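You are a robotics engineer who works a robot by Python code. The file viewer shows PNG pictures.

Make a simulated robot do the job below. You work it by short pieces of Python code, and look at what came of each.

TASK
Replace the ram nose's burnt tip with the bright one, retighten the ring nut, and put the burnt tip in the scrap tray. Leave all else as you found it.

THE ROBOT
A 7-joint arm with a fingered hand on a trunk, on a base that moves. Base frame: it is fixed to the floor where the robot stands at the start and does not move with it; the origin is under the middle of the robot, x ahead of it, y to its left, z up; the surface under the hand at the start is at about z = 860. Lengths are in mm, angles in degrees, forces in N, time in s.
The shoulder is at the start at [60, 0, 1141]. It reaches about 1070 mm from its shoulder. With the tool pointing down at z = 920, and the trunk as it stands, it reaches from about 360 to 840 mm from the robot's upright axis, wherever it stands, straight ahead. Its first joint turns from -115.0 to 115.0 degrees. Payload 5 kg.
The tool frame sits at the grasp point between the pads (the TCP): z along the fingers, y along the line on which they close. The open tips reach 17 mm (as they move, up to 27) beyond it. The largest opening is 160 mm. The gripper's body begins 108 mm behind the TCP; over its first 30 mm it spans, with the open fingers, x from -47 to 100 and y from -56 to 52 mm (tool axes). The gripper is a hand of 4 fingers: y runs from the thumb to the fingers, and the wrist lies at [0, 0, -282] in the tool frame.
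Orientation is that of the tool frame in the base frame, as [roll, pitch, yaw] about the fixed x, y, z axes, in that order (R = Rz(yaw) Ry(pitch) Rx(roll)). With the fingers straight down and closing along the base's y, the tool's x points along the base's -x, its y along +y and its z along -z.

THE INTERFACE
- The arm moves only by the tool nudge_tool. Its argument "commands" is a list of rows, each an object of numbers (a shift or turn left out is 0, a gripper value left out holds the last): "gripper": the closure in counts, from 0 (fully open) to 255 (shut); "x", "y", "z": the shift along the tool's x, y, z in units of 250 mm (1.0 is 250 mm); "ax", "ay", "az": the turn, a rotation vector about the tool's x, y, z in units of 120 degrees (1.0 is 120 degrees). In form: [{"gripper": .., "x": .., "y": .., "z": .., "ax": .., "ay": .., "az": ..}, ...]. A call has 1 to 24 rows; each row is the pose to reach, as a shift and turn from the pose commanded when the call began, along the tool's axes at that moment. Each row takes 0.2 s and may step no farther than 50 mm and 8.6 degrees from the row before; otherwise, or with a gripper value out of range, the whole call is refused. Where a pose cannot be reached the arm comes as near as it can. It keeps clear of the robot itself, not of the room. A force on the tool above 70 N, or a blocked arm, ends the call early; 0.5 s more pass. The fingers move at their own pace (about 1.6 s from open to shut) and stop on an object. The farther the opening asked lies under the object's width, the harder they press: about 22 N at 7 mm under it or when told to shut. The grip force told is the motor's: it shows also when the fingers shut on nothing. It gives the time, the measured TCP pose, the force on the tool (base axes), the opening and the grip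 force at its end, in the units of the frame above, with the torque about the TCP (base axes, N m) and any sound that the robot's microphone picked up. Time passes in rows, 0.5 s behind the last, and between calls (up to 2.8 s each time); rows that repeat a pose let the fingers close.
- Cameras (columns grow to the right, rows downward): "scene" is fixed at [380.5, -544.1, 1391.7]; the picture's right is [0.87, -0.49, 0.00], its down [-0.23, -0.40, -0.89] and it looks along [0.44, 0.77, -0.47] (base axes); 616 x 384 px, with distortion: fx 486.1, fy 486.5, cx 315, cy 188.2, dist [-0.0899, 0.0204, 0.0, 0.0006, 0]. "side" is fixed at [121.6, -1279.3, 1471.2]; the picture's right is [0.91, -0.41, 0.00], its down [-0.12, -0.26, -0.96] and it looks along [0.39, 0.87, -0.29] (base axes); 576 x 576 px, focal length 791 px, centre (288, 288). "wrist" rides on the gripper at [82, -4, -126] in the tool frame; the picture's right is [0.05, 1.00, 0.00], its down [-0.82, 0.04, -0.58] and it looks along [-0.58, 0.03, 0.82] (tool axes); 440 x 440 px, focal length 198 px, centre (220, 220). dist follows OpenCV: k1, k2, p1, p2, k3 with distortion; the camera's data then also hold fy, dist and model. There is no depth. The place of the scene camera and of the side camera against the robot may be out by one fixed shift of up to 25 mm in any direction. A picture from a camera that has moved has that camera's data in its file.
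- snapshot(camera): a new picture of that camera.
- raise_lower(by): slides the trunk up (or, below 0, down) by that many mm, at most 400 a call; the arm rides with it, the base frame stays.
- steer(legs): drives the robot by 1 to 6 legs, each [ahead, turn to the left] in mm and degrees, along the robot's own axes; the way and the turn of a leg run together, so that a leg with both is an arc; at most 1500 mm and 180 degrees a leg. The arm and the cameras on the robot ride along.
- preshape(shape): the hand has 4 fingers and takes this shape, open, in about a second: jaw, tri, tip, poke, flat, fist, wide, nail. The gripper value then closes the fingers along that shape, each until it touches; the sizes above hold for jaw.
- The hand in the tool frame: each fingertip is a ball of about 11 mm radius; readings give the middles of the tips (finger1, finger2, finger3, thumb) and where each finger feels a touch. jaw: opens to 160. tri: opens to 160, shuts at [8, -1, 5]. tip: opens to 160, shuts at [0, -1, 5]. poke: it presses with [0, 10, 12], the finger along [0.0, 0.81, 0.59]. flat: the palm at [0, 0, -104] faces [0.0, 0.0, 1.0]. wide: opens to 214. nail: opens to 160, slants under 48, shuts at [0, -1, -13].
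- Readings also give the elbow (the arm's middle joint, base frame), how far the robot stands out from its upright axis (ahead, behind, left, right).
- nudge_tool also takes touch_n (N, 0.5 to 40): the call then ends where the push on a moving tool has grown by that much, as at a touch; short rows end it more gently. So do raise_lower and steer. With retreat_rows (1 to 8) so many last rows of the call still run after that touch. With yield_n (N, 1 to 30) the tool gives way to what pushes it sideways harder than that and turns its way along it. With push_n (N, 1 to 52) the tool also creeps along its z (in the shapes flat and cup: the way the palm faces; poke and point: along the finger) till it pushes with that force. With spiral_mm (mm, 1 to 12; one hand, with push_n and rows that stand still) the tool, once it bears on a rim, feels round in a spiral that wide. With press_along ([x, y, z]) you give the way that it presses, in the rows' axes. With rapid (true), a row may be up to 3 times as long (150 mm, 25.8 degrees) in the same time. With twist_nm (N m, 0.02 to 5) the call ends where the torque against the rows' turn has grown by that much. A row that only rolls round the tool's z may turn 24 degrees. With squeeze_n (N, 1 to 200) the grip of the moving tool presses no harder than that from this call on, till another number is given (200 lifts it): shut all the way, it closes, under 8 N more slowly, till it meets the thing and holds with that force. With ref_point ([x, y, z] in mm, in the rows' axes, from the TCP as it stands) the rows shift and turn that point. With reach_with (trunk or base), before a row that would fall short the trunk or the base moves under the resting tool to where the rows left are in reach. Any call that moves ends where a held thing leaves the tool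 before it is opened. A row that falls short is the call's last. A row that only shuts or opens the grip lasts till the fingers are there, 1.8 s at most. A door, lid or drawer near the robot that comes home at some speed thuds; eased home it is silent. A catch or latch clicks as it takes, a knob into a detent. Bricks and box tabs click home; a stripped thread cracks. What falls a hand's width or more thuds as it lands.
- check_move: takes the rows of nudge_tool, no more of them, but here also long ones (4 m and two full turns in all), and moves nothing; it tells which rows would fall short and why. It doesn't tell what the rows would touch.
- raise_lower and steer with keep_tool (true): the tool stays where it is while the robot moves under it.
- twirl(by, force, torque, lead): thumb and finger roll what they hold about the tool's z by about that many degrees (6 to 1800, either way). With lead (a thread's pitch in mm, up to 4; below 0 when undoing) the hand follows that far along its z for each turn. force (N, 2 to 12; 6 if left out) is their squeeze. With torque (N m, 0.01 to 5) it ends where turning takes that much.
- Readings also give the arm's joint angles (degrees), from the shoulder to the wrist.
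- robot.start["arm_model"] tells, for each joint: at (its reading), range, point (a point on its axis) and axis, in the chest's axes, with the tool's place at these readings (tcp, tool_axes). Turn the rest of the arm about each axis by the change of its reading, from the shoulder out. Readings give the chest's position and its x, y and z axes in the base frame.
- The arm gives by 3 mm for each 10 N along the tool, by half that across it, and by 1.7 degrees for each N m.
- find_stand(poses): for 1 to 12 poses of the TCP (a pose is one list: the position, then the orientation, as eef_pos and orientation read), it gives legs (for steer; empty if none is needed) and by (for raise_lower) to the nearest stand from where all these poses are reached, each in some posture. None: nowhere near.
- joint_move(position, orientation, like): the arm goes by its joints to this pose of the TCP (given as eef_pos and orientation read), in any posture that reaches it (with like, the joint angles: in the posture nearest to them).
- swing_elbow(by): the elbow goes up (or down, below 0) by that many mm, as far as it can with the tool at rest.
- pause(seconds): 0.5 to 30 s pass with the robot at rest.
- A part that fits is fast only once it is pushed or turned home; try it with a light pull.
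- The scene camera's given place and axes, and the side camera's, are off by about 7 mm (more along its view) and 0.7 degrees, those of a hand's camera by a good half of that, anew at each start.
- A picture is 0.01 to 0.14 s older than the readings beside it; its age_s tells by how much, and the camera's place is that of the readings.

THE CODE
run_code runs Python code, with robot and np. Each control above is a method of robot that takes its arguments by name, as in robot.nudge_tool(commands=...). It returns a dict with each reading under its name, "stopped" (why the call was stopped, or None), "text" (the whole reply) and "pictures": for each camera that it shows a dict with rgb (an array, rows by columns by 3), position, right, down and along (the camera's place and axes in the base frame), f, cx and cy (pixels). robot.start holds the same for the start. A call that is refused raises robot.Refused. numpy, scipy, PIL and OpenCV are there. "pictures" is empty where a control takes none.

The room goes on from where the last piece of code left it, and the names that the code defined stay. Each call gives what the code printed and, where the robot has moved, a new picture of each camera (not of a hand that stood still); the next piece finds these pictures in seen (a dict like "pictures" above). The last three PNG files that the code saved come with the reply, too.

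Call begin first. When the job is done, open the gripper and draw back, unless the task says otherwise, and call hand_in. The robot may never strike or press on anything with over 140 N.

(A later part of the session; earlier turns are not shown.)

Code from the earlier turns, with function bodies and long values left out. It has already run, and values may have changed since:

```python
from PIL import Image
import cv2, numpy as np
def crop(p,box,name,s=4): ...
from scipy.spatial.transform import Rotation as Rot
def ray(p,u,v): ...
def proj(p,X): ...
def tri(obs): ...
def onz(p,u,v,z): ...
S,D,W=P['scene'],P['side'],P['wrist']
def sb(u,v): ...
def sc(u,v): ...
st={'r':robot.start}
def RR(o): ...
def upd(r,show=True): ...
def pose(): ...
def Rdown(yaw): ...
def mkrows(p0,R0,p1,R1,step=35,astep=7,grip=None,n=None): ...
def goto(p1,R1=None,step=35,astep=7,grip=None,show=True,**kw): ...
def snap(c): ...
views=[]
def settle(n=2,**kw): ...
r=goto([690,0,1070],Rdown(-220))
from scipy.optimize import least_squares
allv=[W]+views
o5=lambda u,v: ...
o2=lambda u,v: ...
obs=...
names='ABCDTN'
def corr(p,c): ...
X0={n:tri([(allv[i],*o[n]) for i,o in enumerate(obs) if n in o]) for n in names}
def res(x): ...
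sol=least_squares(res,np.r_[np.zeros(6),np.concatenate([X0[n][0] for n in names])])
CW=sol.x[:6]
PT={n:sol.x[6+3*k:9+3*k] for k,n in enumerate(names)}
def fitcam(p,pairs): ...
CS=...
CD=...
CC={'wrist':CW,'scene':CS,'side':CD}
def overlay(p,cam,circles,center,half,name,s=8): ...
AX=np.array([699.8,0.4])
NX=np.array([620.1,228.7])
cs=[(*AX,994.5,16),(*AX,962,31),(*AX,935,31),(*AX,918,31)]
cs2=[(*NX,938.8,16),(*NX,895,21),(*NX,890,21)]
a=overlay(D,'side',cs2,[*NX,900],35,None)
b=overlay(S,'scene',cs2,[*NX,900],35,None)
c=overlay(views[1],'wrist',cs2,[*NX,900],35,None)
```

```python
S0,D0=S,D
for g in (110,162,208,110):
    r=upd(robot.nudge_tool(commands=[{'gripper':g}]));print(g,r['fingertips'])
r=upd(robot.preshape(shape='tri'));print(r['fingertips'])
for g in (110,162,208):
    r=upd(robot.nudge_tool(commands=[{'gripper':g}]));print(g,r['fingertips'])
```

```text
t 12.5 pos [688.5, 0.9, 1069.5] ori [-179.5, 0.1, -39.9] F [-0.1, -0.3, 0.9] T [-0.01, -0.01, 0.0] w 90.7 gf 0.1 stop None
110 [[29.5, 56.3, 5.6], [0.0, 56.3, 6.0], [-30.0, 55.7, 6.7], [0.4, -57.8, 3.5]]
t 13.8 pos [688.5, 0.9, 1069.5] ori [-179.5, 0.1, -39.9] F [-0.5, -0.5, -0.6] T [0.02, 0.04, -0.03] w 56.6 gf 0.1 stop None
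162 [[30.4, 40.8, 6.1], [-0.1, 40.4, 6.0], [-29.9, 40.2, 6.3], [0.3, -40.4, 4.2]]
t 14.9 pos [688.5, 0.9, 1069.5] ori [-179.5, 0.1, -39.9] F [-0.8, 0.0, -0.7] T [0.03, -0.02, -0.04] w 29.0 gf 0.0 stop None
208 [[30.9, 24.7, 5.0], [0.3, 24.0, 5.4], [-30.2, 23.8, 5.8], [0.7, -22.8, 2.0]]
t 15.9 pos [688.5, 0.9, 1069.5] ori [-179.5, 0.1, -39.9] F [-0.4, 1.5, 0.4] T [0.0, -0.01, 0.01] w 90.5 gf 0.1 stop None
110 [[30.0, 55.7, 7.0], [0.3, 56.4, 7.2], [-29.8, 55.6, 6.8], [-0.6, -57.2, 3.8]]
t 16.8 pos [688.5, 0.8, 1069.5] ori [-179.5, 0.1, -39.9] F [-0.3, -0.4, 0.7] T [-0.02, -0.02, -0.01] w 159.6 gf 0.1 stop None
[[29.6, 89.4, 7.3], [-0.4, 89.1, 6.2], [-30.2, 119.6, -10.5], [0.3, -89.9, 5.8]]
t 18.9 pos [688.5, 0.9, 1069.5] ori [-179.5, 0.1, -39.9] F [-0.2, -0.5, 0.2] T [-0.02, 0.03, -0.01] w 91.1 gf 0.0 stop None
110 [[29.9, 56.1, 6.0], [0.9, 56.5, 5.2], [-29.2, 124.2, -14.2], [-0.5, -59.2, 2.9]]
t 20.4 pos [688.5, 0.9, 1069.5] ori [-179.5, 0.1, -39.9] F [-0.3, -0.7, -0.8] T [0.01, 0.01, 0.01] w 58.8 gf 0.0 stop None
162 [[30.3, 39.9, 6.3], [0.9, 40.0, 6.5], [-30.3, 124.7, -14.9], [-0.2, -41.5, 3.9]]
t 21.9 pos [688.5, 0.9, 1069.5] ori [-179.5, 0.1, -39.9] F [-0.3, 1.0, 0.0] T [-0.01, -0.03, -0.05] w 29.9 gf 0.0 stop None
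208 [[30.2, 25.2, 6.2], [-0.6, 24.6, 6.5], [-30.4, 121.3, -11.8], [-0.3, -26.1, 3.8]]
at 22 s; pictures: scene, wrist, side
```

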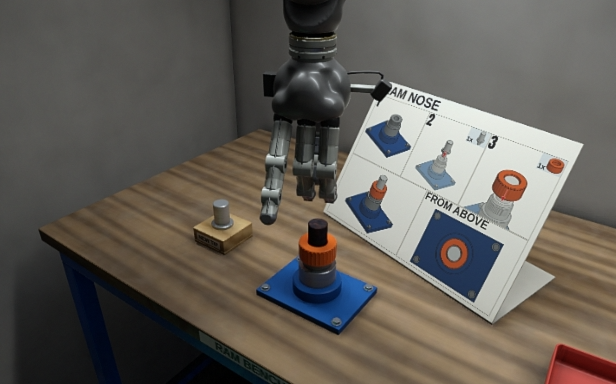

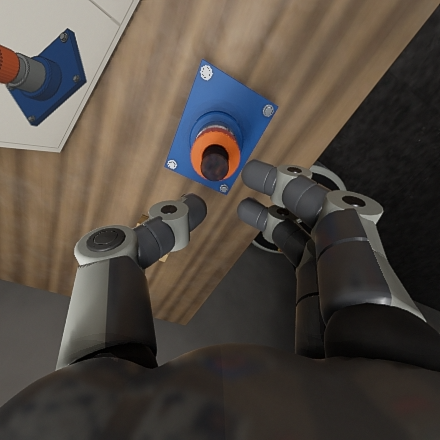

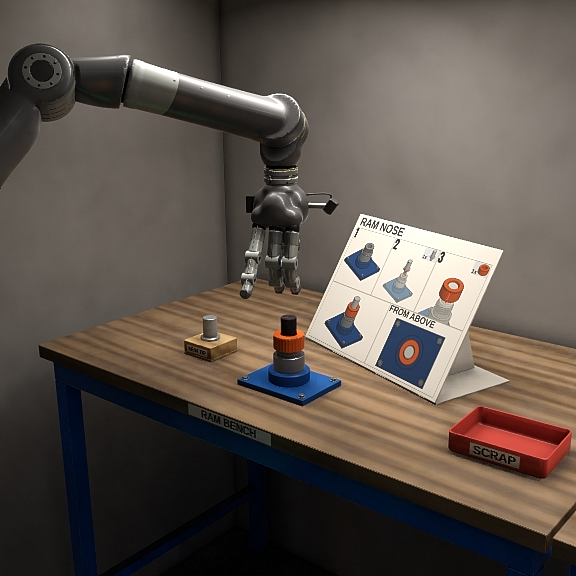

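```python
upd(robot.preshape(shape='jaw'))
upd(robot.nudge_tool(commands=[{'gripper':110}]))
def fine(p,R,tol=0.4,n=3,**kw):
    for i in range(n):
        p0,R0=pose()
        if np.linalg.norm(p0-p)<tol and (R0.inv()*R).magnitude()<np.radians(.25): break
        rows=mkrows(p0,R0,p,R,20,5)
        upd(robot.nudge_tool(commands=rows+[rows[-1]],**kw))
goto([*AX,1020],Rdown(-220))
fine(np.array([*AX,1020]),Rdown(-220))
goto([*AX,955],Rdown(-220),step=10,touch_n=6)
fine(np.array([*AX,955]),Rdown(-220))
def look(center=None,half=60,s=6,name='a.png',pics=None):
    if center is None: center=[*AX,960]
    ims=[]
    for cam in ('side','scene','wrist'):
        p=pics[cam] if pics else snap(cam)
        ims.append(overlay(p,cam,[],center,half,None,s))
    Image.fromarray(np.hstack(ims)).save(name)
look(s=5)
print(st['r']['text'])
```

```text
t 22.8 pos [688.5, 0.9, 1069.5] ori [-179.5, 0.1, -39.9] F [0.3, 0.6, -0.5] T [0.0, 0.01, -0.01] w 159.7 gf 0.1 stop None
t 24.9 pos [688.5, 0.9, 1069.5] ori [-179.5, 0.1, -39.9] F [0.9, -0.4, -0.6] T [0.01, -0.02, 0.01] w 89.0 gf 0.1 stop None
t 25.8 pos [699.5, -3.7, 1020.1] ori [179.9, 0.0, -39.7] F [-0.1, 0.0, 0.7] T [0.02, 0.02, 0.04] w 90.1 gf 0.2 stop None
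t 26.3 pos [698.8, 2.5, 1020.7] ori [180.0, -0.1, -40.4] F [0.0, 0.8, -0.2] T [0.0, -0.01, -0.02] w 90.1 gf 0.0 stop None
t 26.8 pos [701.3, 0.9, 1019.0] ori [180.0, 0.0, -39.9] F [-0.8, -1.2, -0.6] T [0.01, -0.01, -0.02] w 90.1 gf 0.1 stop None
t 27.3 pos [699.0, 0.5, 1020.0] ori [180.0, -0.1, -39.9] F [0.4, 0.1, 0.7] T [-0.02, 0.01, -0.03] w 90.1 gf 0.0 stop None
t 30.3 pos [700.8, -0.1, 954.1] ori [179.9, 0.0, -39.9] F [0.5, 0.3, 0.3] T [0.01, 0.03, -0.01] w 90.1 gf 0.0 stop None
t 30.9 pos [700.0, 1.8, 957.4] ori [180.0, -0.1, -39.9] F [0.7, -0.2, 0.5] T [-0.03, 0.01, 0.02] w 90.1 gf 0.1 stop None
t 31.3 pos [700.1, -0.9, 954.5] ori [180.0, -0.1, -39.9] F [-0.7, 0.0, -0.3] T [-0.01, -0.04, 0.0] w 90.1 gf 0.1 stop None
t 31.8 pos [698.4, 0.0, 954.0] ori [179.9, 0.4, -40.5] F [-0.1, -0.2, 0.3] T [0.0, 0.01, 0.0] w 90.1 gf 0.0 stop None
clock: 31.8
eef_pos: [698.4, 0.0, 954.0]
orientation: [179.9, 0.4, -40.5]
contact_force: [-0.1, -0.2, 0.3]
wrist_torque: [0.0, 0.01, 0.0]
grip_width: 90.1
grip_force: 0.0
shape: jaw
fingertips: [[30.5, 55.3, 5.4], [0.1, 55.6, 6.0], [-30.1, 56.2, 5.5], [0.6, -57.2, 3.6]]
joint angles: [-23.3, 46.5, -37.0, 80.3, 8.6, 74.6, 91.0]
elbow: [346.8, 98.8, 1385.2]
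joints allow a turn about the tool's z of: [150.0, -300.0]
trunk travel left (down, up): [-750.0, 240.0]
robot x, y, heading: [0.1, -1.5, -0.1]
stands out: [790.0, 302.0, 345.0, 345.0]
chest position: [0.3, -0.6, 1140.3]
chest axes: [[1.0, 0.0, -0.0002], [0.0, 1.0, -0.0001], [0.0002, 0.0001, 1.0]]
at 32 s; pictures: scene, wrist, side, a.png
```

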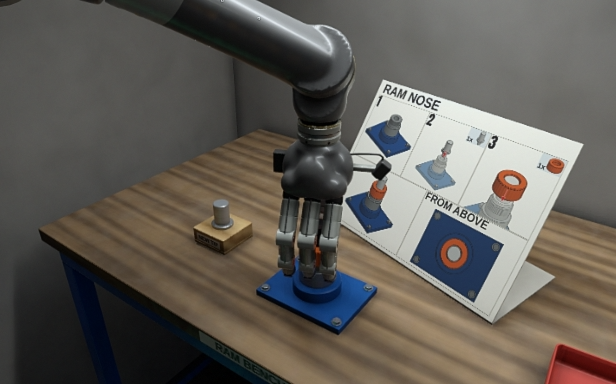

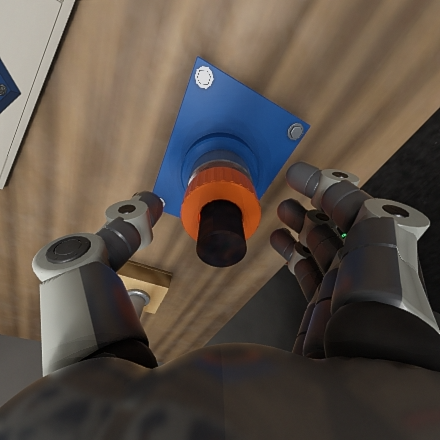

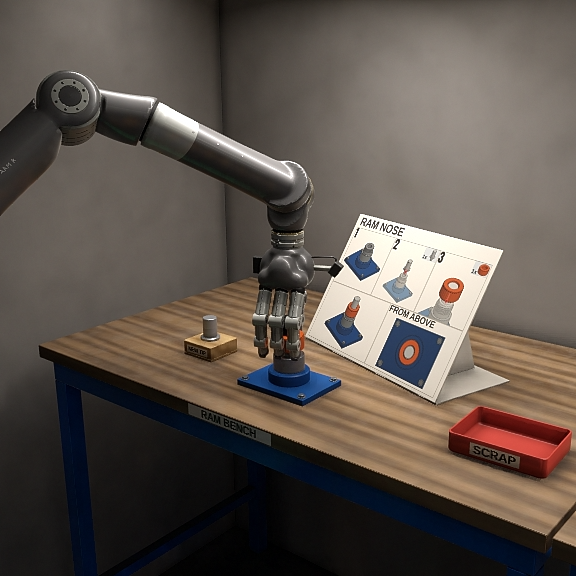

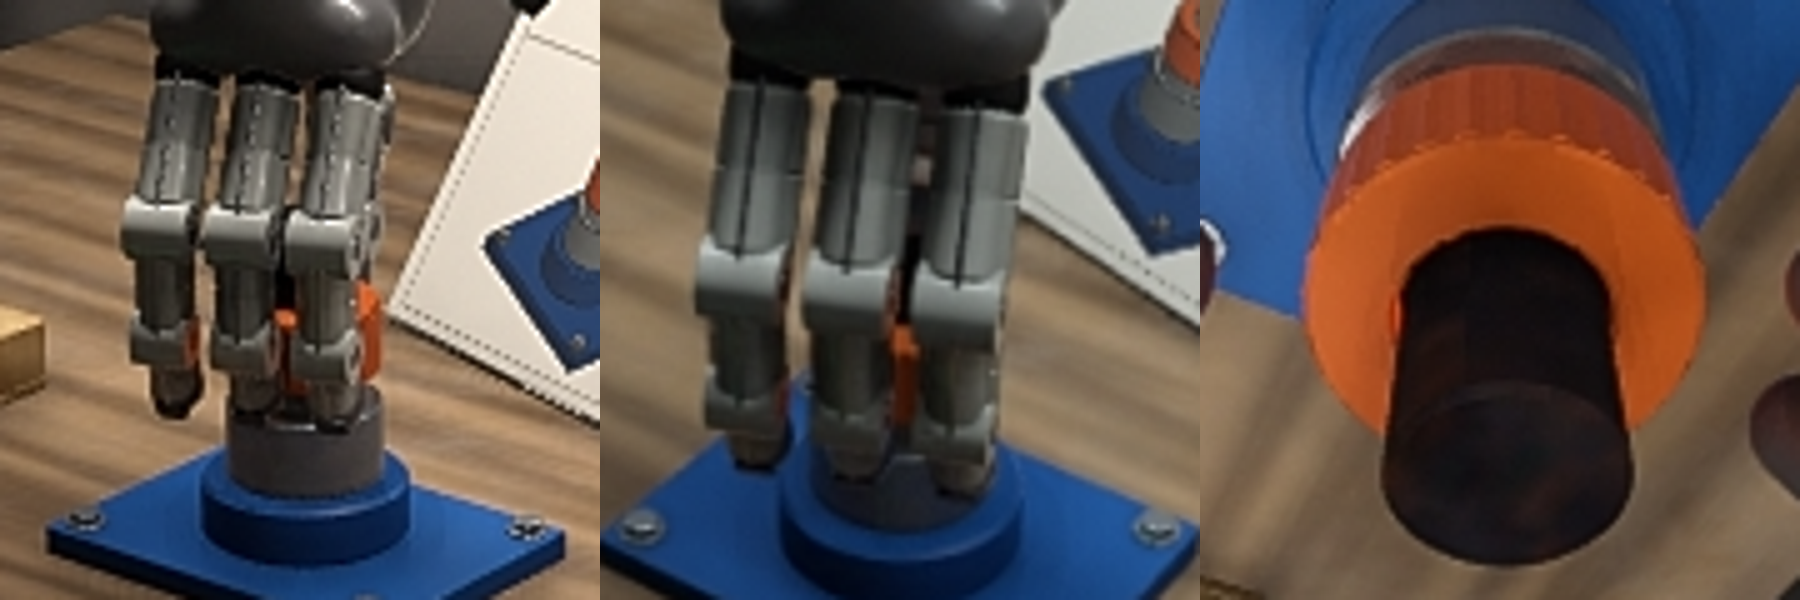

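```python
cmd={'p':np.array([698.8,0.3,954.4]),'R':Rdown(-220.2)}
def yaw_of(R):
    x=R.apply([-1,0,0]);return np.degrees(np.arctan2(x[1],x[0]))
def run(poses,gain=0.25,grips=None,show=True,**kw):
    """poses: list of (p,R) absolute; tracked command"""
    p0,R0=cmd['p'],cmd['R'];rows=[]
    for i,(p,R) in enumerate(poses):
        row=mkrows(p0,R0,p,R,n=1)[0]
        if grips is not None: row['gripper']=grips if np.isscalar(grips) else grips[i]
        rows.append(row)
    r=upd(robot.nudge_tool(commands=rows,**kw),show)
    pm,Rm=pose()
    if r['stopped'] or 'push_n' in kw or 'yield_n' in kw:
        cmd['p'],cmd['R']=pm,Rm
    else:
        p,R=poses[-1];p=np.array(p,float)
        e=pm-p
        if np.linalg.norm(e)>6 and gain>0: gain=1;print('big error',e)
        cmd['p']=p+gain*e
        cmd['R']=Rot.from_rotvec(gain*(Rm*R.inv()).as_rotvec())*R
    return r
def move(p1,R1=None,step=30,astep=7,hold=1,**kw):
    p1=np.array(p1,float)
    while True:
        p0,R0=cmd['p'],cmd['R']
        if R1 is None: R1=R0
        rv=(R0.inv()*R1).as_rotvec()
        n=max(1,int(np.ceil(max(np.linalg.norm(p1-p0)/step,np.degrees(np.linalg.norm(rv))/astep))))
        ps=[(p0+(p1-p0)*i/n,R0*Rot.from_rotvec(rv*i/n)) for i in range(1,n+1)]
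        ps+=[ps[-1]]*hold
        r=run(ps[:24],**kw)
        if n<=24 or r['stopped']: return r
def grip(g,n=1,**kw):
    return upd(robot.nudge_tool(commands=[{'gripper':g}]*n,**kw))
move([*AX,955],Rdown(-220))
grip(150)
r=grip(255,3)
print(r['text'])
look(s=5)
```

```text
t 32.5 pos [700.2, 0.1, 956.2] ori [179.9, 0.4, -40.5] F [0.3, 0.1, -0.4] T [0.04, -0.04, 0.01] w 90.1 gf 0.1 stop None
t 33.8 pos [700.0, 0.3, 956.1] ori [179.9, 0.4, -40.5] F [-0.5, 0.5, 0.7] T [-0.02, 0.0, -0.01] w 65.0 gf 0.1 stop None
t 35.3 pos [700.0, 0.2, 956.1] ori [179.9, 0.4, -40.5] F [-0.6, -0.5, 0.0] T [0.01, 0.01, 0.0] w 47.3 gf 0.1 stop None
clock: 35.3
eef_pos: [700.0, 0.2, 956.1]
orientation: [179.9, 0.4, -40.5]
contact_force: [-0.6, -0.5, 0.0]
mean force: [0.17, -0.03, -0.05]
wrist_torque: [0.01, 0.01, 0.0]
grip_width: 47.3
grip_force: 0.1
shape: jaw
fingertips: [[29.5, 24.2, 6.2], [0.2, 39.1, 7.5], [-29.8, 25.1, 7.1], [-0.8, -40.8, 3.9]]
touch: [[23.4, 17.8, 5.7], -, -, [0.2, -28.6, 4.3]]
joint angles: [-23.1, 46.6, -37.0, 79.9, 8.4, 75.0, 90.9]
elbow: [349.3, 96.4, 1384.0]
joints allow a turn about the tool's z of: [150.0, -300.0]
trunk travel left (down, up): [-750.0, 240.0]
robot x, y, heading: [0.1, -1.5, -0.1]
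stands out: [792.0, 302.0, 345.0, 345.0]
chest position: [0.2, -0.6, 1140.3]
chest axes: [[1.0, 0.0, -0.0001], [0.0, 1.0, -0.0001], [0.0001, 0.0001, 1.0]]
at 35 s; pictures: scene, wrist, side, a.png
```

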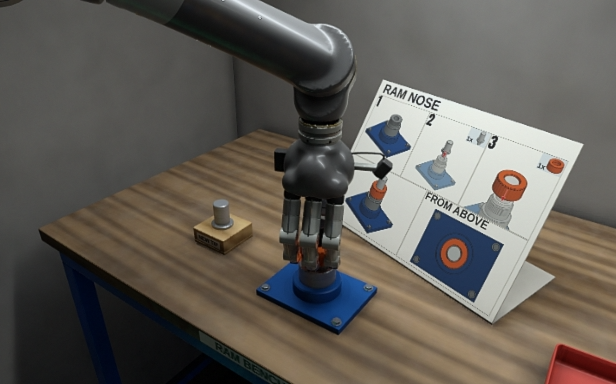

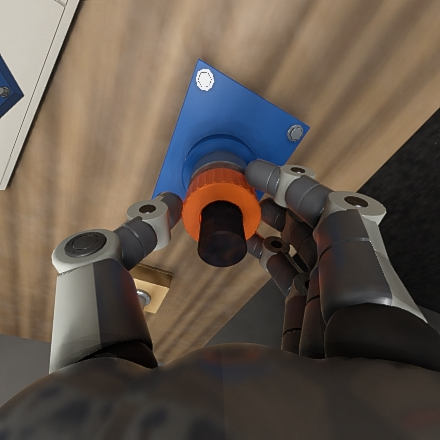

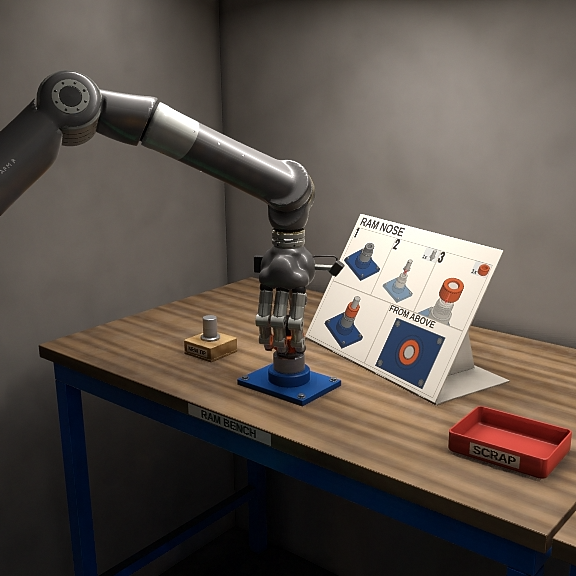

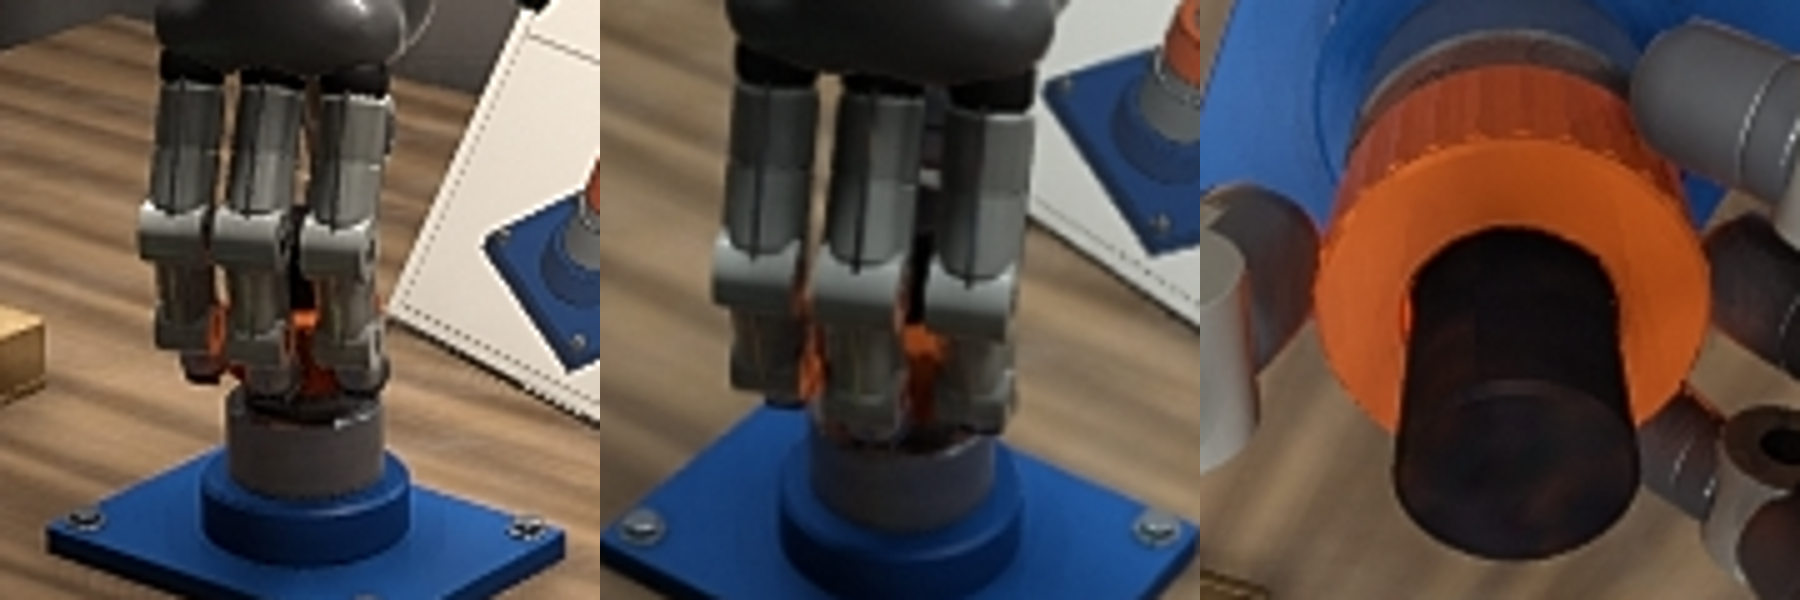

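```python
r=grip(255,6)
print(r['text'])
```

```text
t 36.7 pos [700.0, 0.5, 955.7] ori [179.8, 0.4, -40.6] F [0.1, 1.2, 0.2] T [-0.06, 0.03, -0.07] w 43.1 gf 21.9 stop None
clock: 36.7
eef_pos: [700.0, 0.5, 955.7]
orientation: [179.8, 0.4, -40.6]
contact_force: [0.1, 1.2, 0.2]
mean force: [-0.2, 0.18, 0.09]
wrist_torque: [-0.06, 0.03, -0.07]
grip_width: 43.1
grip_force: 21.9
shape: jaw
fingertips: [[29.9, 22.1, 6.6], [0.0, 36.4, 6.0], [-29.4, 20.5, 6.6], [-0.1, -38.1, 3.6]]
touch: [[23.6, 17.5, 5.3], [1.0, 29.1, 5.8], [-22.5, 17.2, 5.9], [0.4, -28.2, 4.3]]
joint angles: [-23.2, 46.7, -37.1, 79.9, 8.4, 74.9, 91.1]
elbow: [348.7, 98.8, 1384.4]
joints allow a turn about the tool's z of: [150.0, -300.0]
trunk travel left (down, up): [-750.0, 240.0]
robot x, y, heading: [0.1, -1.5, -0.1]
stands out: [792.0, 302.0, 345.0, 345.0]
chest position: [0.3, -0.5, 1140.3]
chest axes: [[1.0, 0.0001, -0.0002], [-0.0001, 1.0, -0.0002], [0.0002, 0.0002, 1.0]]
at 37 s; pictures: scene, wrist, side
```

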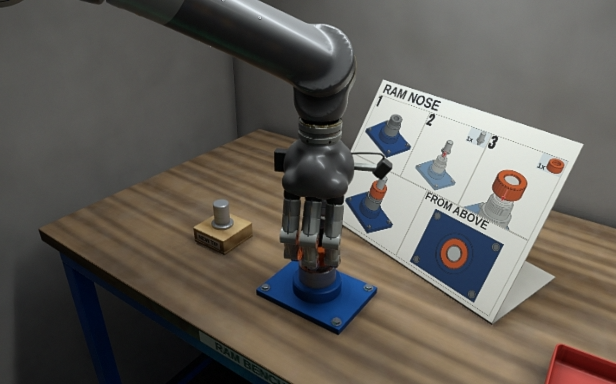

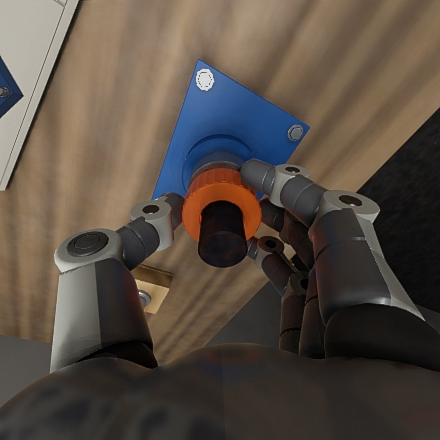

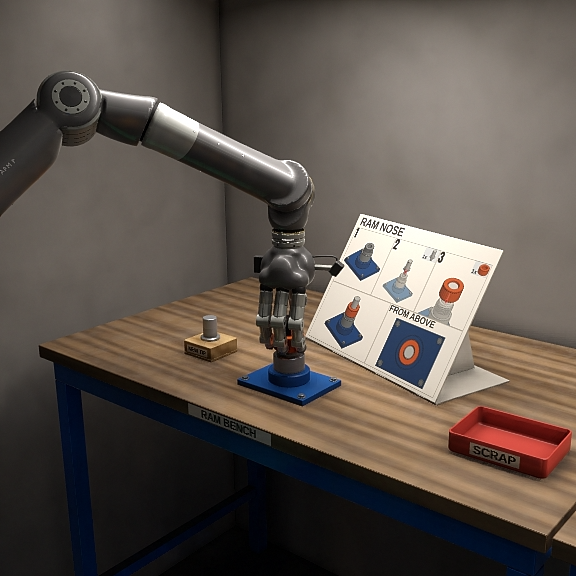

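```python
cur={'yaw':-220.0,'z':955.0}
def turn(dyaw,pitch=0.0,astep=7,dz=0,hold=1,**kw):
    y0,z0=cur['yaw'],cur['z'];n=max(1,int(np.ceil(abs(dyaw)/astep)))
    ps=[(np.array([*AX,z0+(pitch*dyaw/360+dz)*i/n]),Rdown(y0+dyaw*i/n)) for i in range(1,n+1)]
    ps+=[ps[-1]]*hold
    assert len(ps)<=24
    r=run(ps,gain=0,**kw)
    if r['stopped']:
        ym=yaw_of(pose()[1]);cur['yaw']=y0+dyaw/2+((ym-y0-dyaw/2+180)%360-180);cur['z']=z0+pitch*(cur['yaw']-y0)/360
    else:
        cur['yaw']=y0+dyaw;cur['z']=ps[-1][0][2]
    return r
pre=snap('wrist')
for i in range(8):
    r=turn(2.5,pitch=3)
    if r['stopped'] or abs(r['wrist_torque'][2])>2: break
print(r['text'])
look(s=5)
```

```text
t 37.2 pos [700.7, 0.3, 954.6] ori [179.7, 0.3, -37.7] F [-0.2, -0.1, 0.7] T [-0.05, 0.0, -0.06] w 43.1 gf 22.0 stop None
t 37.8 pos [700.7, 0.3, 954.6] ori [180.0, 0.2, -35.1] F [-0.4, -0.1, 0.0] T [-0.07, 0.03, -0.1] w 43.1 gf 22.5 stop None
t 38.3 pos [700.6, 0.3, 954.6] ori [179.8, 0.2, -32.5] F [-0.2, -0.3, -0.6] T [-0.06, 0.03, -0.03] w 43.0 gf 21.9 stop None
t 38.8 pos [700.7, 0.4, 954.6] ori [179.7, 0.1, -30.0] F [0.3, -0.1, 0.2] T [-0.02, -0.02, -0.04] w 43.4 gf 21.4 stop None
t 39.4 pos [700.7, 0.4, 954.8] ori [180.0, 0.2, -27.5] F [-0.6, -0.1, -0.3] T [-0.06, 0.02, -0.05] w 42.4 gf 21.9 stop None
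t 39.9 pos [700.5, 0.4, 954.7] ori [179.8, 0.1, -25.2] F [2.5, -1.1, 2.4] T [-0.05, 0.0, -0.08] w 42.4 gf 21.6 stop None
t 40.4 pos [700.6, 0.5, 954.8] ori [179.8, 0.0, -22.6] F [0.6, -0.6, 1.9] T [-0.02, 0.03, -0.04] w 42.4 gf 21.8 stop None
t 40.9 pos [700.6, 0.4, 954.8] ori [179.8, 0.0, -20.2] F [0.3, -0.3, 1.6] T [-0.04, 0.02, -0.07] w 42.4 gf 22.4 stop None
clock: 40.9
eef_pos: [700.6, 0.4, 954.8]
orientation: [179.8, 0.0, -20.2]
contact_force: [0.3, -0.3, 1.6]
wrist_torque: [-0.04, 0.02, -0.07]
grip_width: 42.4
grip_force: 22.4
shape: jaw
fingertips: [[29.9, 22.1, 6.6], [-0.2, 37.7, 6.0], [-29.4, 20.5, 6.6], [-0.1, -38.1, 3.6]]
touch: [[23.5, 16.6, 6.1], [0.4, 30.0, 5.4], [-23.3, 16.8, 6.4], [-0.3, -28.5, 4.7]]
joint angles: [-20.5, 45.0, -32.1, 80.2, 4.9, 73.0, 74.0]
elbow: [347.1, 81.6, 1391.2]
joints allow a turn about the tool's z of: [170.0, -280.0]
trunk travel left (down, up): [-750.0, 240.0]
robot x, y, heading: [0.1, -1.5, -0.1]
stands out: [805.0, 302.0, 345.0, 345.0]
chest position: [0.2, -0.8, 1140.3]
chest axes: [[1.0, 0.0, -0.0001], [0.0, 1.0, 0.0001], [0.0001, -0.0001, 1.0]]
at 41 s; pictures: scene, wrist, side, a.png
```

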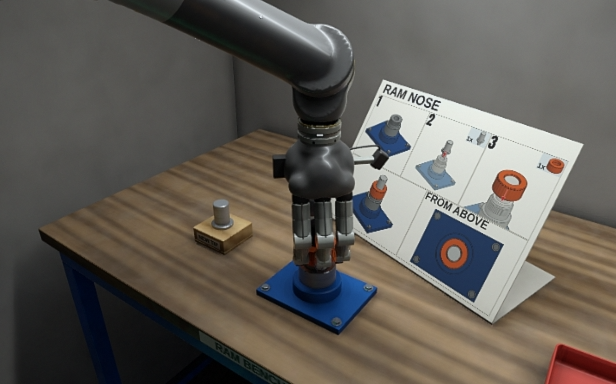

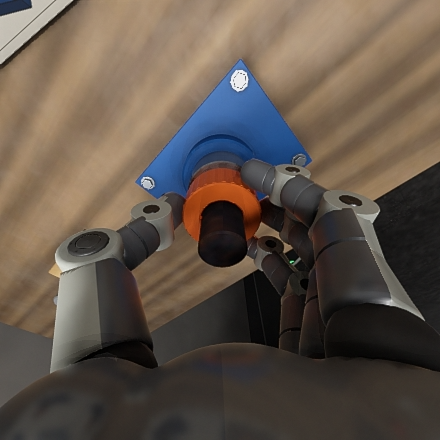

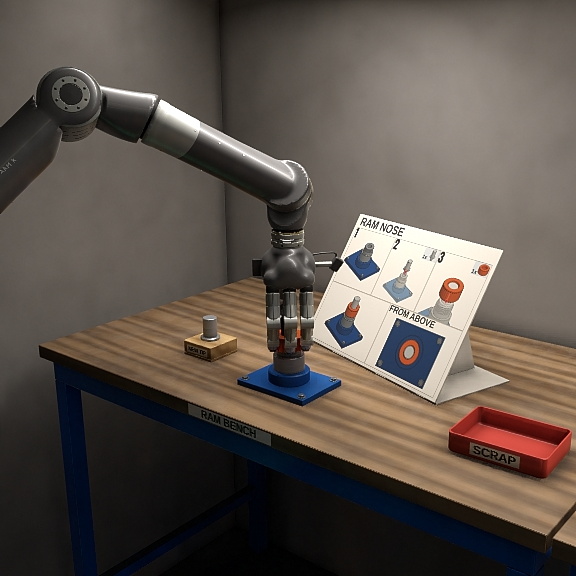

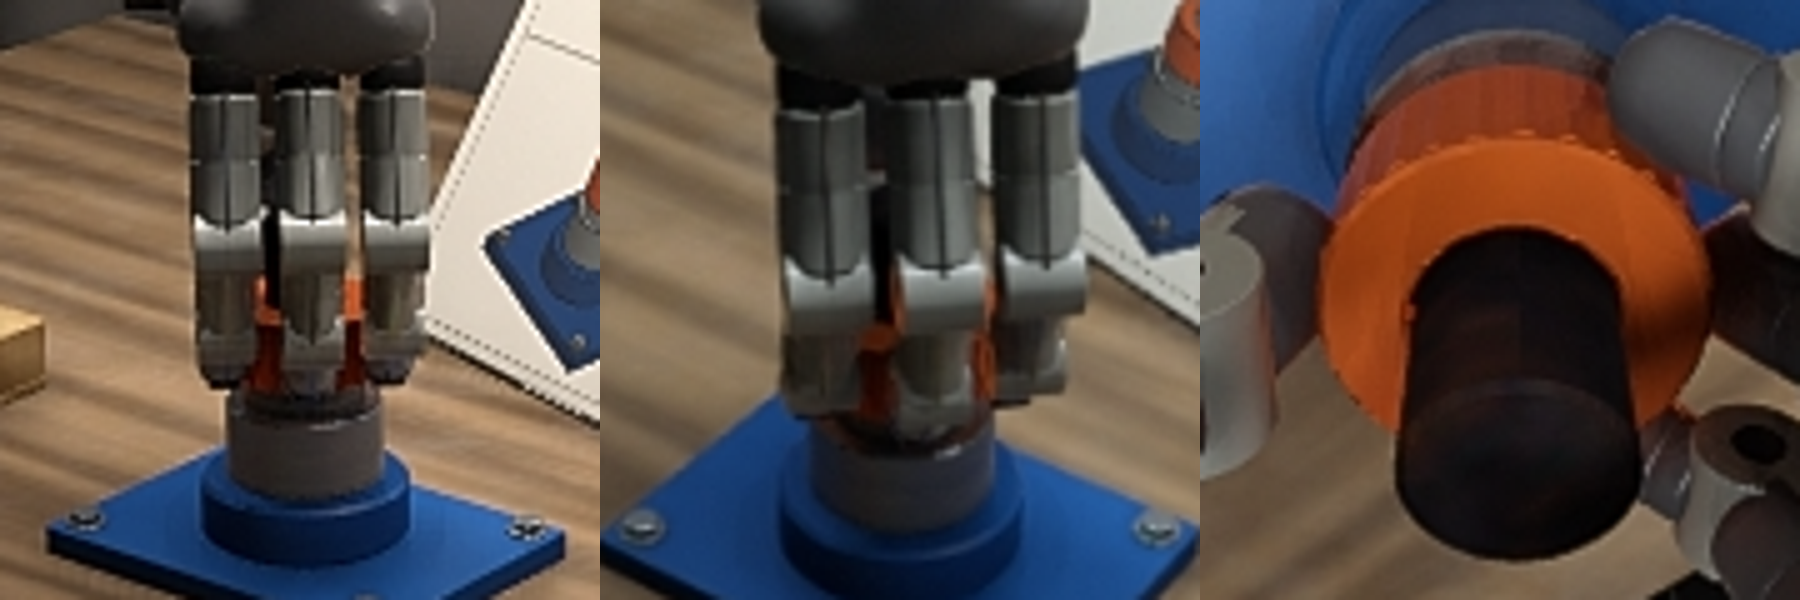

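```python
tot=20
for i in range(6):
    r=turn(40,pitch=3,hold=3); tot+=40
    print('   ',tot,cur,r.get('mean force'),r['joint angles'][-1])
    if r['stopped'] or abs(r['wrist_torque'][2])>1 or np.linalg.norm(r['contact_force'])>12: break
print(r['text'])
look(s=5)
```

```text
t 42.8 pos [700.2, 0.2, 955.1] ori [-179.9, 0.0, 20.1] F [-1.8, -1.7, 0.6] T [-0.08, 0.05, -0.01] w 42.6 gf 21.2 stop None
    60 {'yaw': -160.0, 'z': np.float64(955.5000000000003)} [-1.93, -2.15, 0.68] 39.5
t 44.7 pos [699.4, 1.9, 955.3] ori [-180.0, -0.1, 60.1] F [-2.8, -2.3, 3.3] T [-0.13, -0.06, -0.03] w 42.6 gf 22.1 stop None
    100 {'yaw': -120.0, 'z': np.float64(955.8333333333337)} [-1.96, -2.78, 2.89] 4.5
t 46.6 pos [699.8, 1.5, 955.4] ori [180.0, 0.0, 100.2] F [0.3, -2.1, 2.8] T [-0.08, 0.01, -0.05] w 42.4 gf 22.1 stop None
    140 {'yaw': -80.0, 'z': np.float64(956.1666666666671)} [-0.24, -2.83, 2.03] -30.7
t 48.5 pos [700.0, -0.6, 956.5] ori [-179.9, 0.2, 140.1] F [0.3, -3.4, 0.6] T [-0.04, -0.03, -0.04] w 42.4 gf 22.1 stop None
    180 {'yaw': -40.0, 'z': np.float64(956.5000000000005)} [0.16, -3.42, 0.18] -66.1
t 50.4 pos [700.3, -0.5, 956.7] ori [180.0, -0.1, -179.8] F [1.3, -2.5, -0.9] T [-0.01, -0.08, -0.05] w 42.5 gf 22.2 stop None
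    220 {'yaw': 0.0, 'z': np.float64(956.8333333333338)} [1.48, -2.25, 0.05] -102.6
t 52.3 pos [700.4, -0.2, 956.9] ori [180.0, 0.2, -139.8] F [2.6, -2.0, 0.1] T [0.01, -0.03, -0.03] w 42.5 gf 21.9 stop None
    260 {'yaw': 40.0, 'z': np.float64(957.1666666666672)} [2.19, -1.91, 0.07] -139.0
clock: 52.3
eef_pos: [700.4, -0.2, 956.9]
orientation: [180.0, 0.2, -139.8]
contact_force: [2.6, -2.0, 0.1]
mean force: [2.19, -1.91, 0.07]
wrist_torque: [0.01, -0.03, -0.03]
grip_width: 42.5
grip_force: 21.9
shape: jaw
fingertips: [[29.9, 22.1, 6.6], [-0.2, 36.7, 5.4], [-29.2, 20.3, 6.6], [-0.1, -38.1, 3.6]]
touch: [[24.5, 17.2, 5.6], [1.0, 29.0, 6.3], [-23.5, 17.3, 6.3], [-0.1, -28.7, 3.8]]
joint angles: [14.2, 42.7, 21.8, 80.3, -36.3, 70.7, -139.0]
elbow: [345.4, -55.0, 1403.3]
joints allow a turn about the tool's z of: [360.0, -40.0]
trunk travel left (down, up): [-750.0, 240.0]
robot x, y, heading: [0.1, -1.5, -0.1]
stands out: [769.0, 302.0, 345.0, 345.0]
chest position: [0.4, -0.8, 1140.3]
chest axes: [[1.0, 0.0, -0.0003], [0.0, 1.0, 0.0001], [0.0003, -0.0001, 1.0]]
at 52 s; pictures: scene, wrist, side, a.png
```

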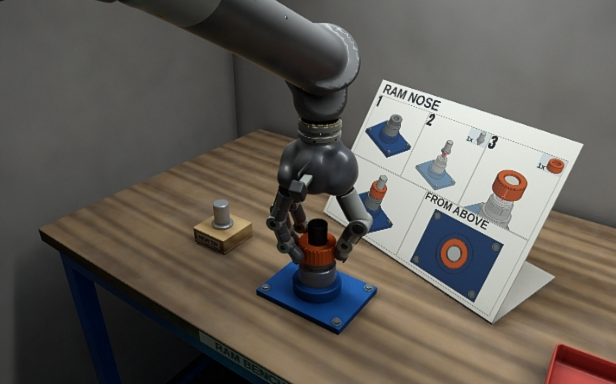

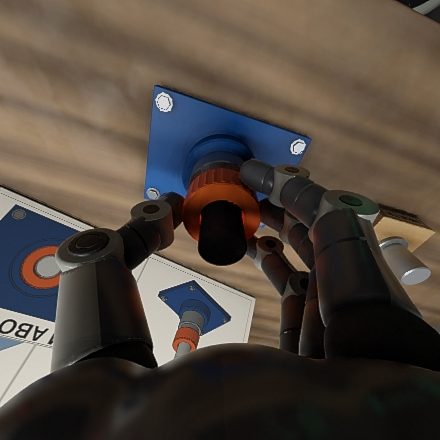

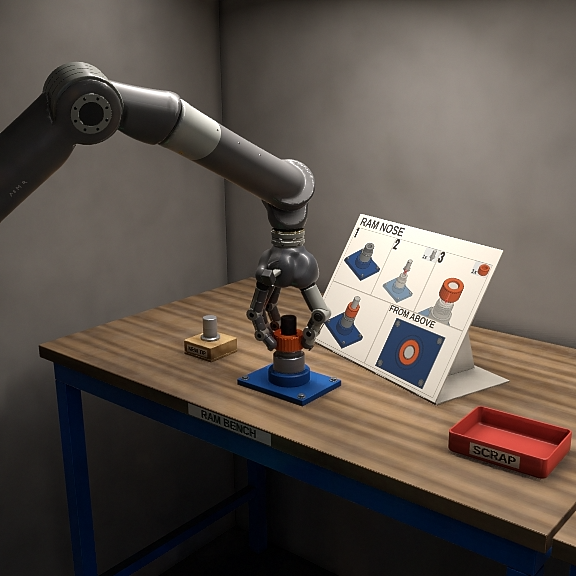

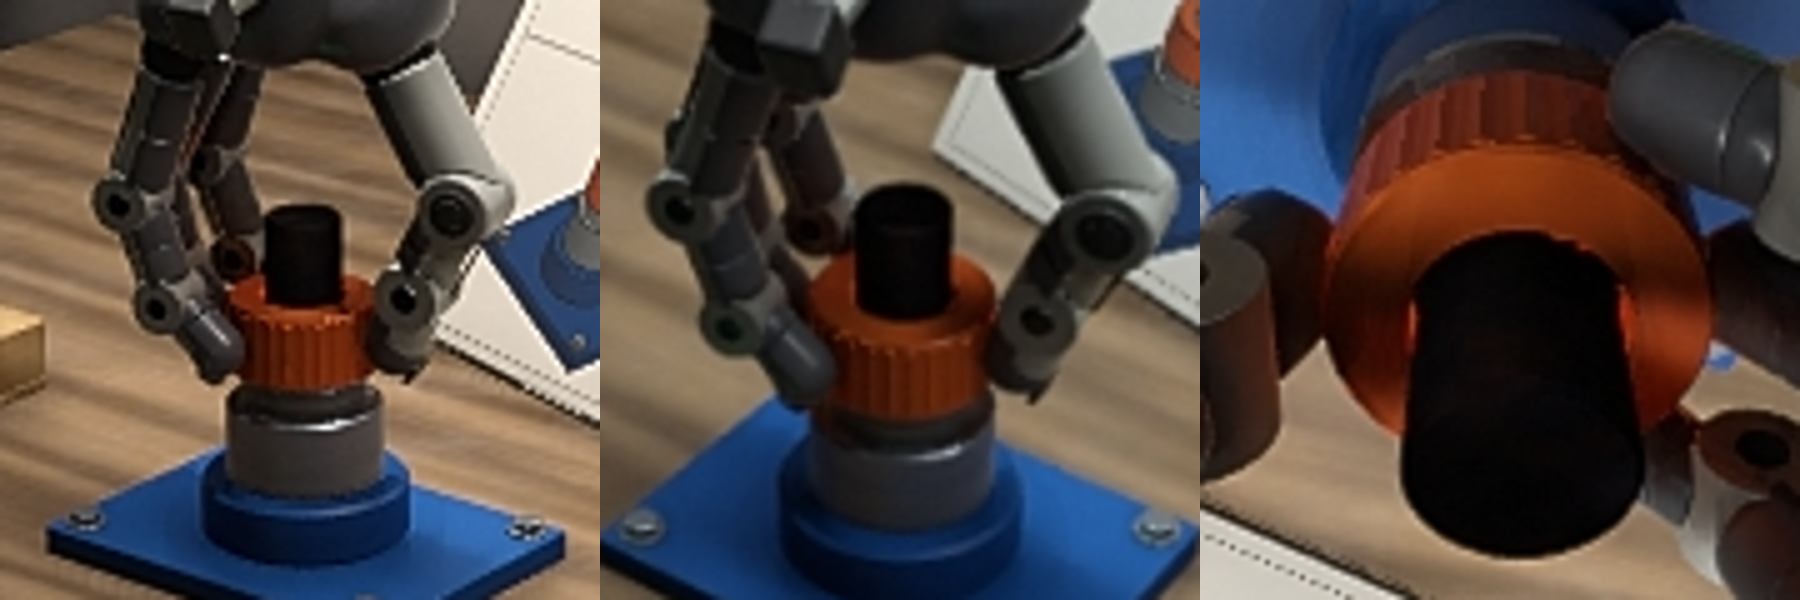

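```python
r=turn(0,dz=2,hold=3);print(r.get('mean force'))
r=turn(0,dz=-2,hold=3);print(r.get('mean force'))
```

```text
t 53.2 pos [699.8, -0.6, 956.4] ori [179.9, 0.2, -139.8] F [2.3, -1.0, -3.6] T [-0.01, -0.09, -0.03] w 42.5 gf 22.2 stop None
[2.56, -2.14, -3.83]
t 54.1 pos [699.9, -0.5, 956.2] ori [179.9, 0.2, -139.8] F [0.3, -3.3, -0.1] T [0.0, -0.02, 0.01] w 42.5 gf 22.4 stop None
[1.18, -3.59, 0.09]
at 54 s; pictures: scene, wrist, side
```

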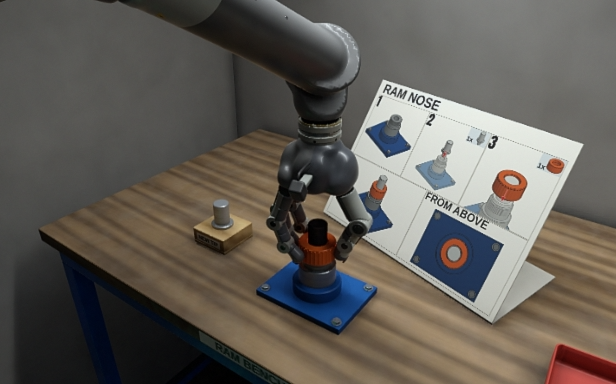

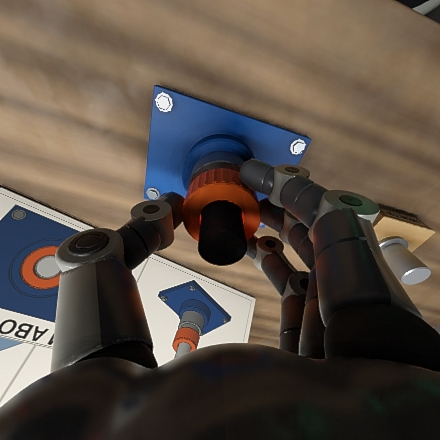

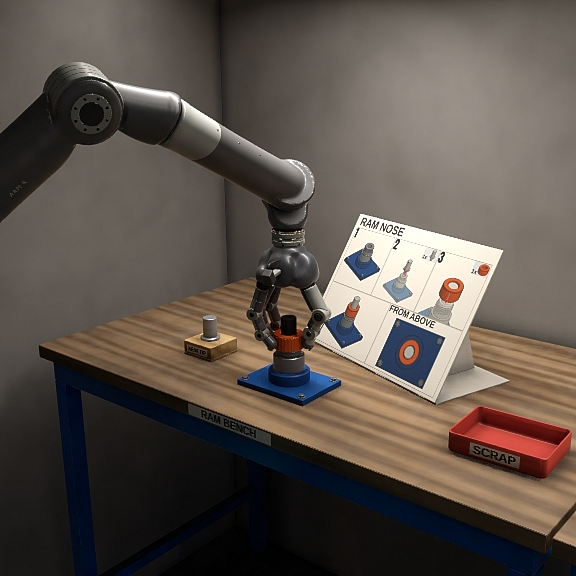

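```python
def rewind(to,g=120):
    grip(g,show=False) if False else upd(robot.nudge_tool(commands=[{'gripper':g}]*2))
    d=to-cur['yaw']
    n=int(np.ceil(abs(d)/150))
    for i in range(n):
        r=turn(d/n,astep=8.2,hold=2)
        if r['stopped']: raise Exception('stopped')
    print(r['joint angles'])
def closeon():
    r=grip(255,3)
    for i in range(3):
        if r['grip_force']>18: break
        r=grip(255,4)
    r=grip(255,3)
    print(r.get('mean force'),r['fingertips'],r.get('touch'))
    return r
rewind(-230)
closeon()
r=turn(0,dz=1.5,hold=3);print(r.get('mean force'))
for i in range(6):
    r=turn(45,pitch=3,hold=3); tot+=45
    print('   ',tot,cur,r.get('mean force'),r['joint angles'][-1],[l for l in r['text'].split('\n') if 'sound' in l or 'hear' in l])
    if r['stopped'] or abs(r['wrist_torque'][2])>1 or np.linalg.norm(r['contact_force'])>12: break
look(s=5)
```

```text
t 55.7 pos [699.6, 1.2, 956.0] ori [179.9, -0.1, -139.9] F [-0.1, 0.1, 0.3] T [-0.01, 0.0, -0.02] w 85.0 gf 0.1 stop None
t 59.6 pos [700.6, 1.1, 955.3] ori [-180.0, 0.0, 85.1] F [-0.8, 0.7, -0.1] T [-0.01, 0.01, 0.0] w 85.0 gf 0.0 stop None
t 63.5 pos [699.9, -0.3, 956.1] ori [-179.8, 0.3, -49.9] F [0.3, -0.5, -0.1] T [-0.01, -0.04, 0.0] w 85.0 gf 0.1 stop None
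[-23.9, 46.7, -38.0, 80.3, 9.5, 74.8, 100.0]
t 65.8 pos [699.8, -1.3, 956.1] ori [-179.8, 0.2, -49.8] F [-1.4, -0.9, 0.3] T [0.02, 0.02, -0.01] w 45.0 gf 8.0 stop None
t 66.8 pos [699.9, 0.3, 956.0] ori [-179.9, 0.2, -49.9] F [-0.3, 1.0, -0.1] T [-0.03, 0.02, -0.04] w 42.7 gf 22.2 stop None
t 67.5 pos [699.9, 0.3, 956.0] ori [-179.9, 0.2, -49.9] F [0.1, 0.7, -0.8] T [-0.02, 0.03, -0.03] w 42.7 gf 21.5 stop None
[-0.12, 0.71, 0.09] [[30.0, 23.7, 6.1], [-0.8, 36.5, 6.0], [-29.1, 19.7, 5.9], [-0.2, -37.9, 3.1]] [[25.1, 17.2, 6.2], [0.5, 28.4, 6.1], [-22.6, 16.2, 6.2], [-0.1, -28.2, 4.0]]
t 68.4 pos [699.7, 0.2, 956.3] ori [-179.8, 0.3, -49.9] F [0.6, 1.3, -2.6] T [-0.02, 0.02, -0.06] w 42.4 gf 22.4 stop None
[0.71, 1.45, -3.0]
t 70.5 pos [698.9, 1.2, 956.8] ori [-179.9, 0.4, -5.2] F [-1.7, -0.7, -3.9] T [0.0, 0.01, -0.03] w 42.1 gf 22.0 stop None
    305 {'yaw': -185.0, 'z': np.float64(959.0416666666672)} [-2.12, -0.43, -4.65] 61.8 []
t 72.6 pos [699.6, 1.6, 957.3] ori [-179.9, 0.4, 40.2] F [-2.8, -0.8, -5.0] T [-0.02, 0.01, -0.03] w 42.1 gf 22.2 stop None
    350 {'yaw': -140.0, 'z': np.float64(959.4166666666672)} [-2.27, -0.52, -4.35] 22.6 []
t 74.7 pos [699.7, -0.7, 957.6] ori [-179.9, 0.1, 84.8] F [-3.0, -3.4, -4.3] T [-0.01, -0.06, -0.05] w 41.5 gf 22.2 stop None
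    395 {'yaw': -95.0, 'z': np.float64(959.7916666666672)} [-2.87, -2.92, -4.07] -16.6 []
t 76.8 pos [700.2, -0.9, 958.0] ori [179.8, 0.0, 130.0] F [-1.0, -3.0, -5.7] T [0.03, -0.02, -0.04] w 41.4 gf 22.0 stop None
    440 {'yaw': -50.0, 'z': np.float64(960.1666666666672)} [-0.55, -3.2, -4.82] -56.9 []
t 78.9 pos [700.9, -0.4, 957.1] ori [179.7, 0.0, 174.9] F [1.9, -1.6, -4.3] T [0.04, -0.02, -0.04] w 41.1 gf 21.5 stop None
    485 {'yaw': -5.0, 'z': np.float64(960.5416666666672)} [1.88, -1.54, -4.16] -97.6 []
t 81.0 pos [700.7, 0.9, 958.2] ori [179.6, 0.0, -140.2] F [1.3, -1.2, -4.3] T [0.03, 0.04, -0.03] w 41.1 gf 22.2 stop None
    530 {'yaw': 40.0, 'z': np.float64(960.9166666666672)} [1.8, -1.51, -4.11] -138.8 []
at 81 s; pictures: scene, wrist, side, a.png
```

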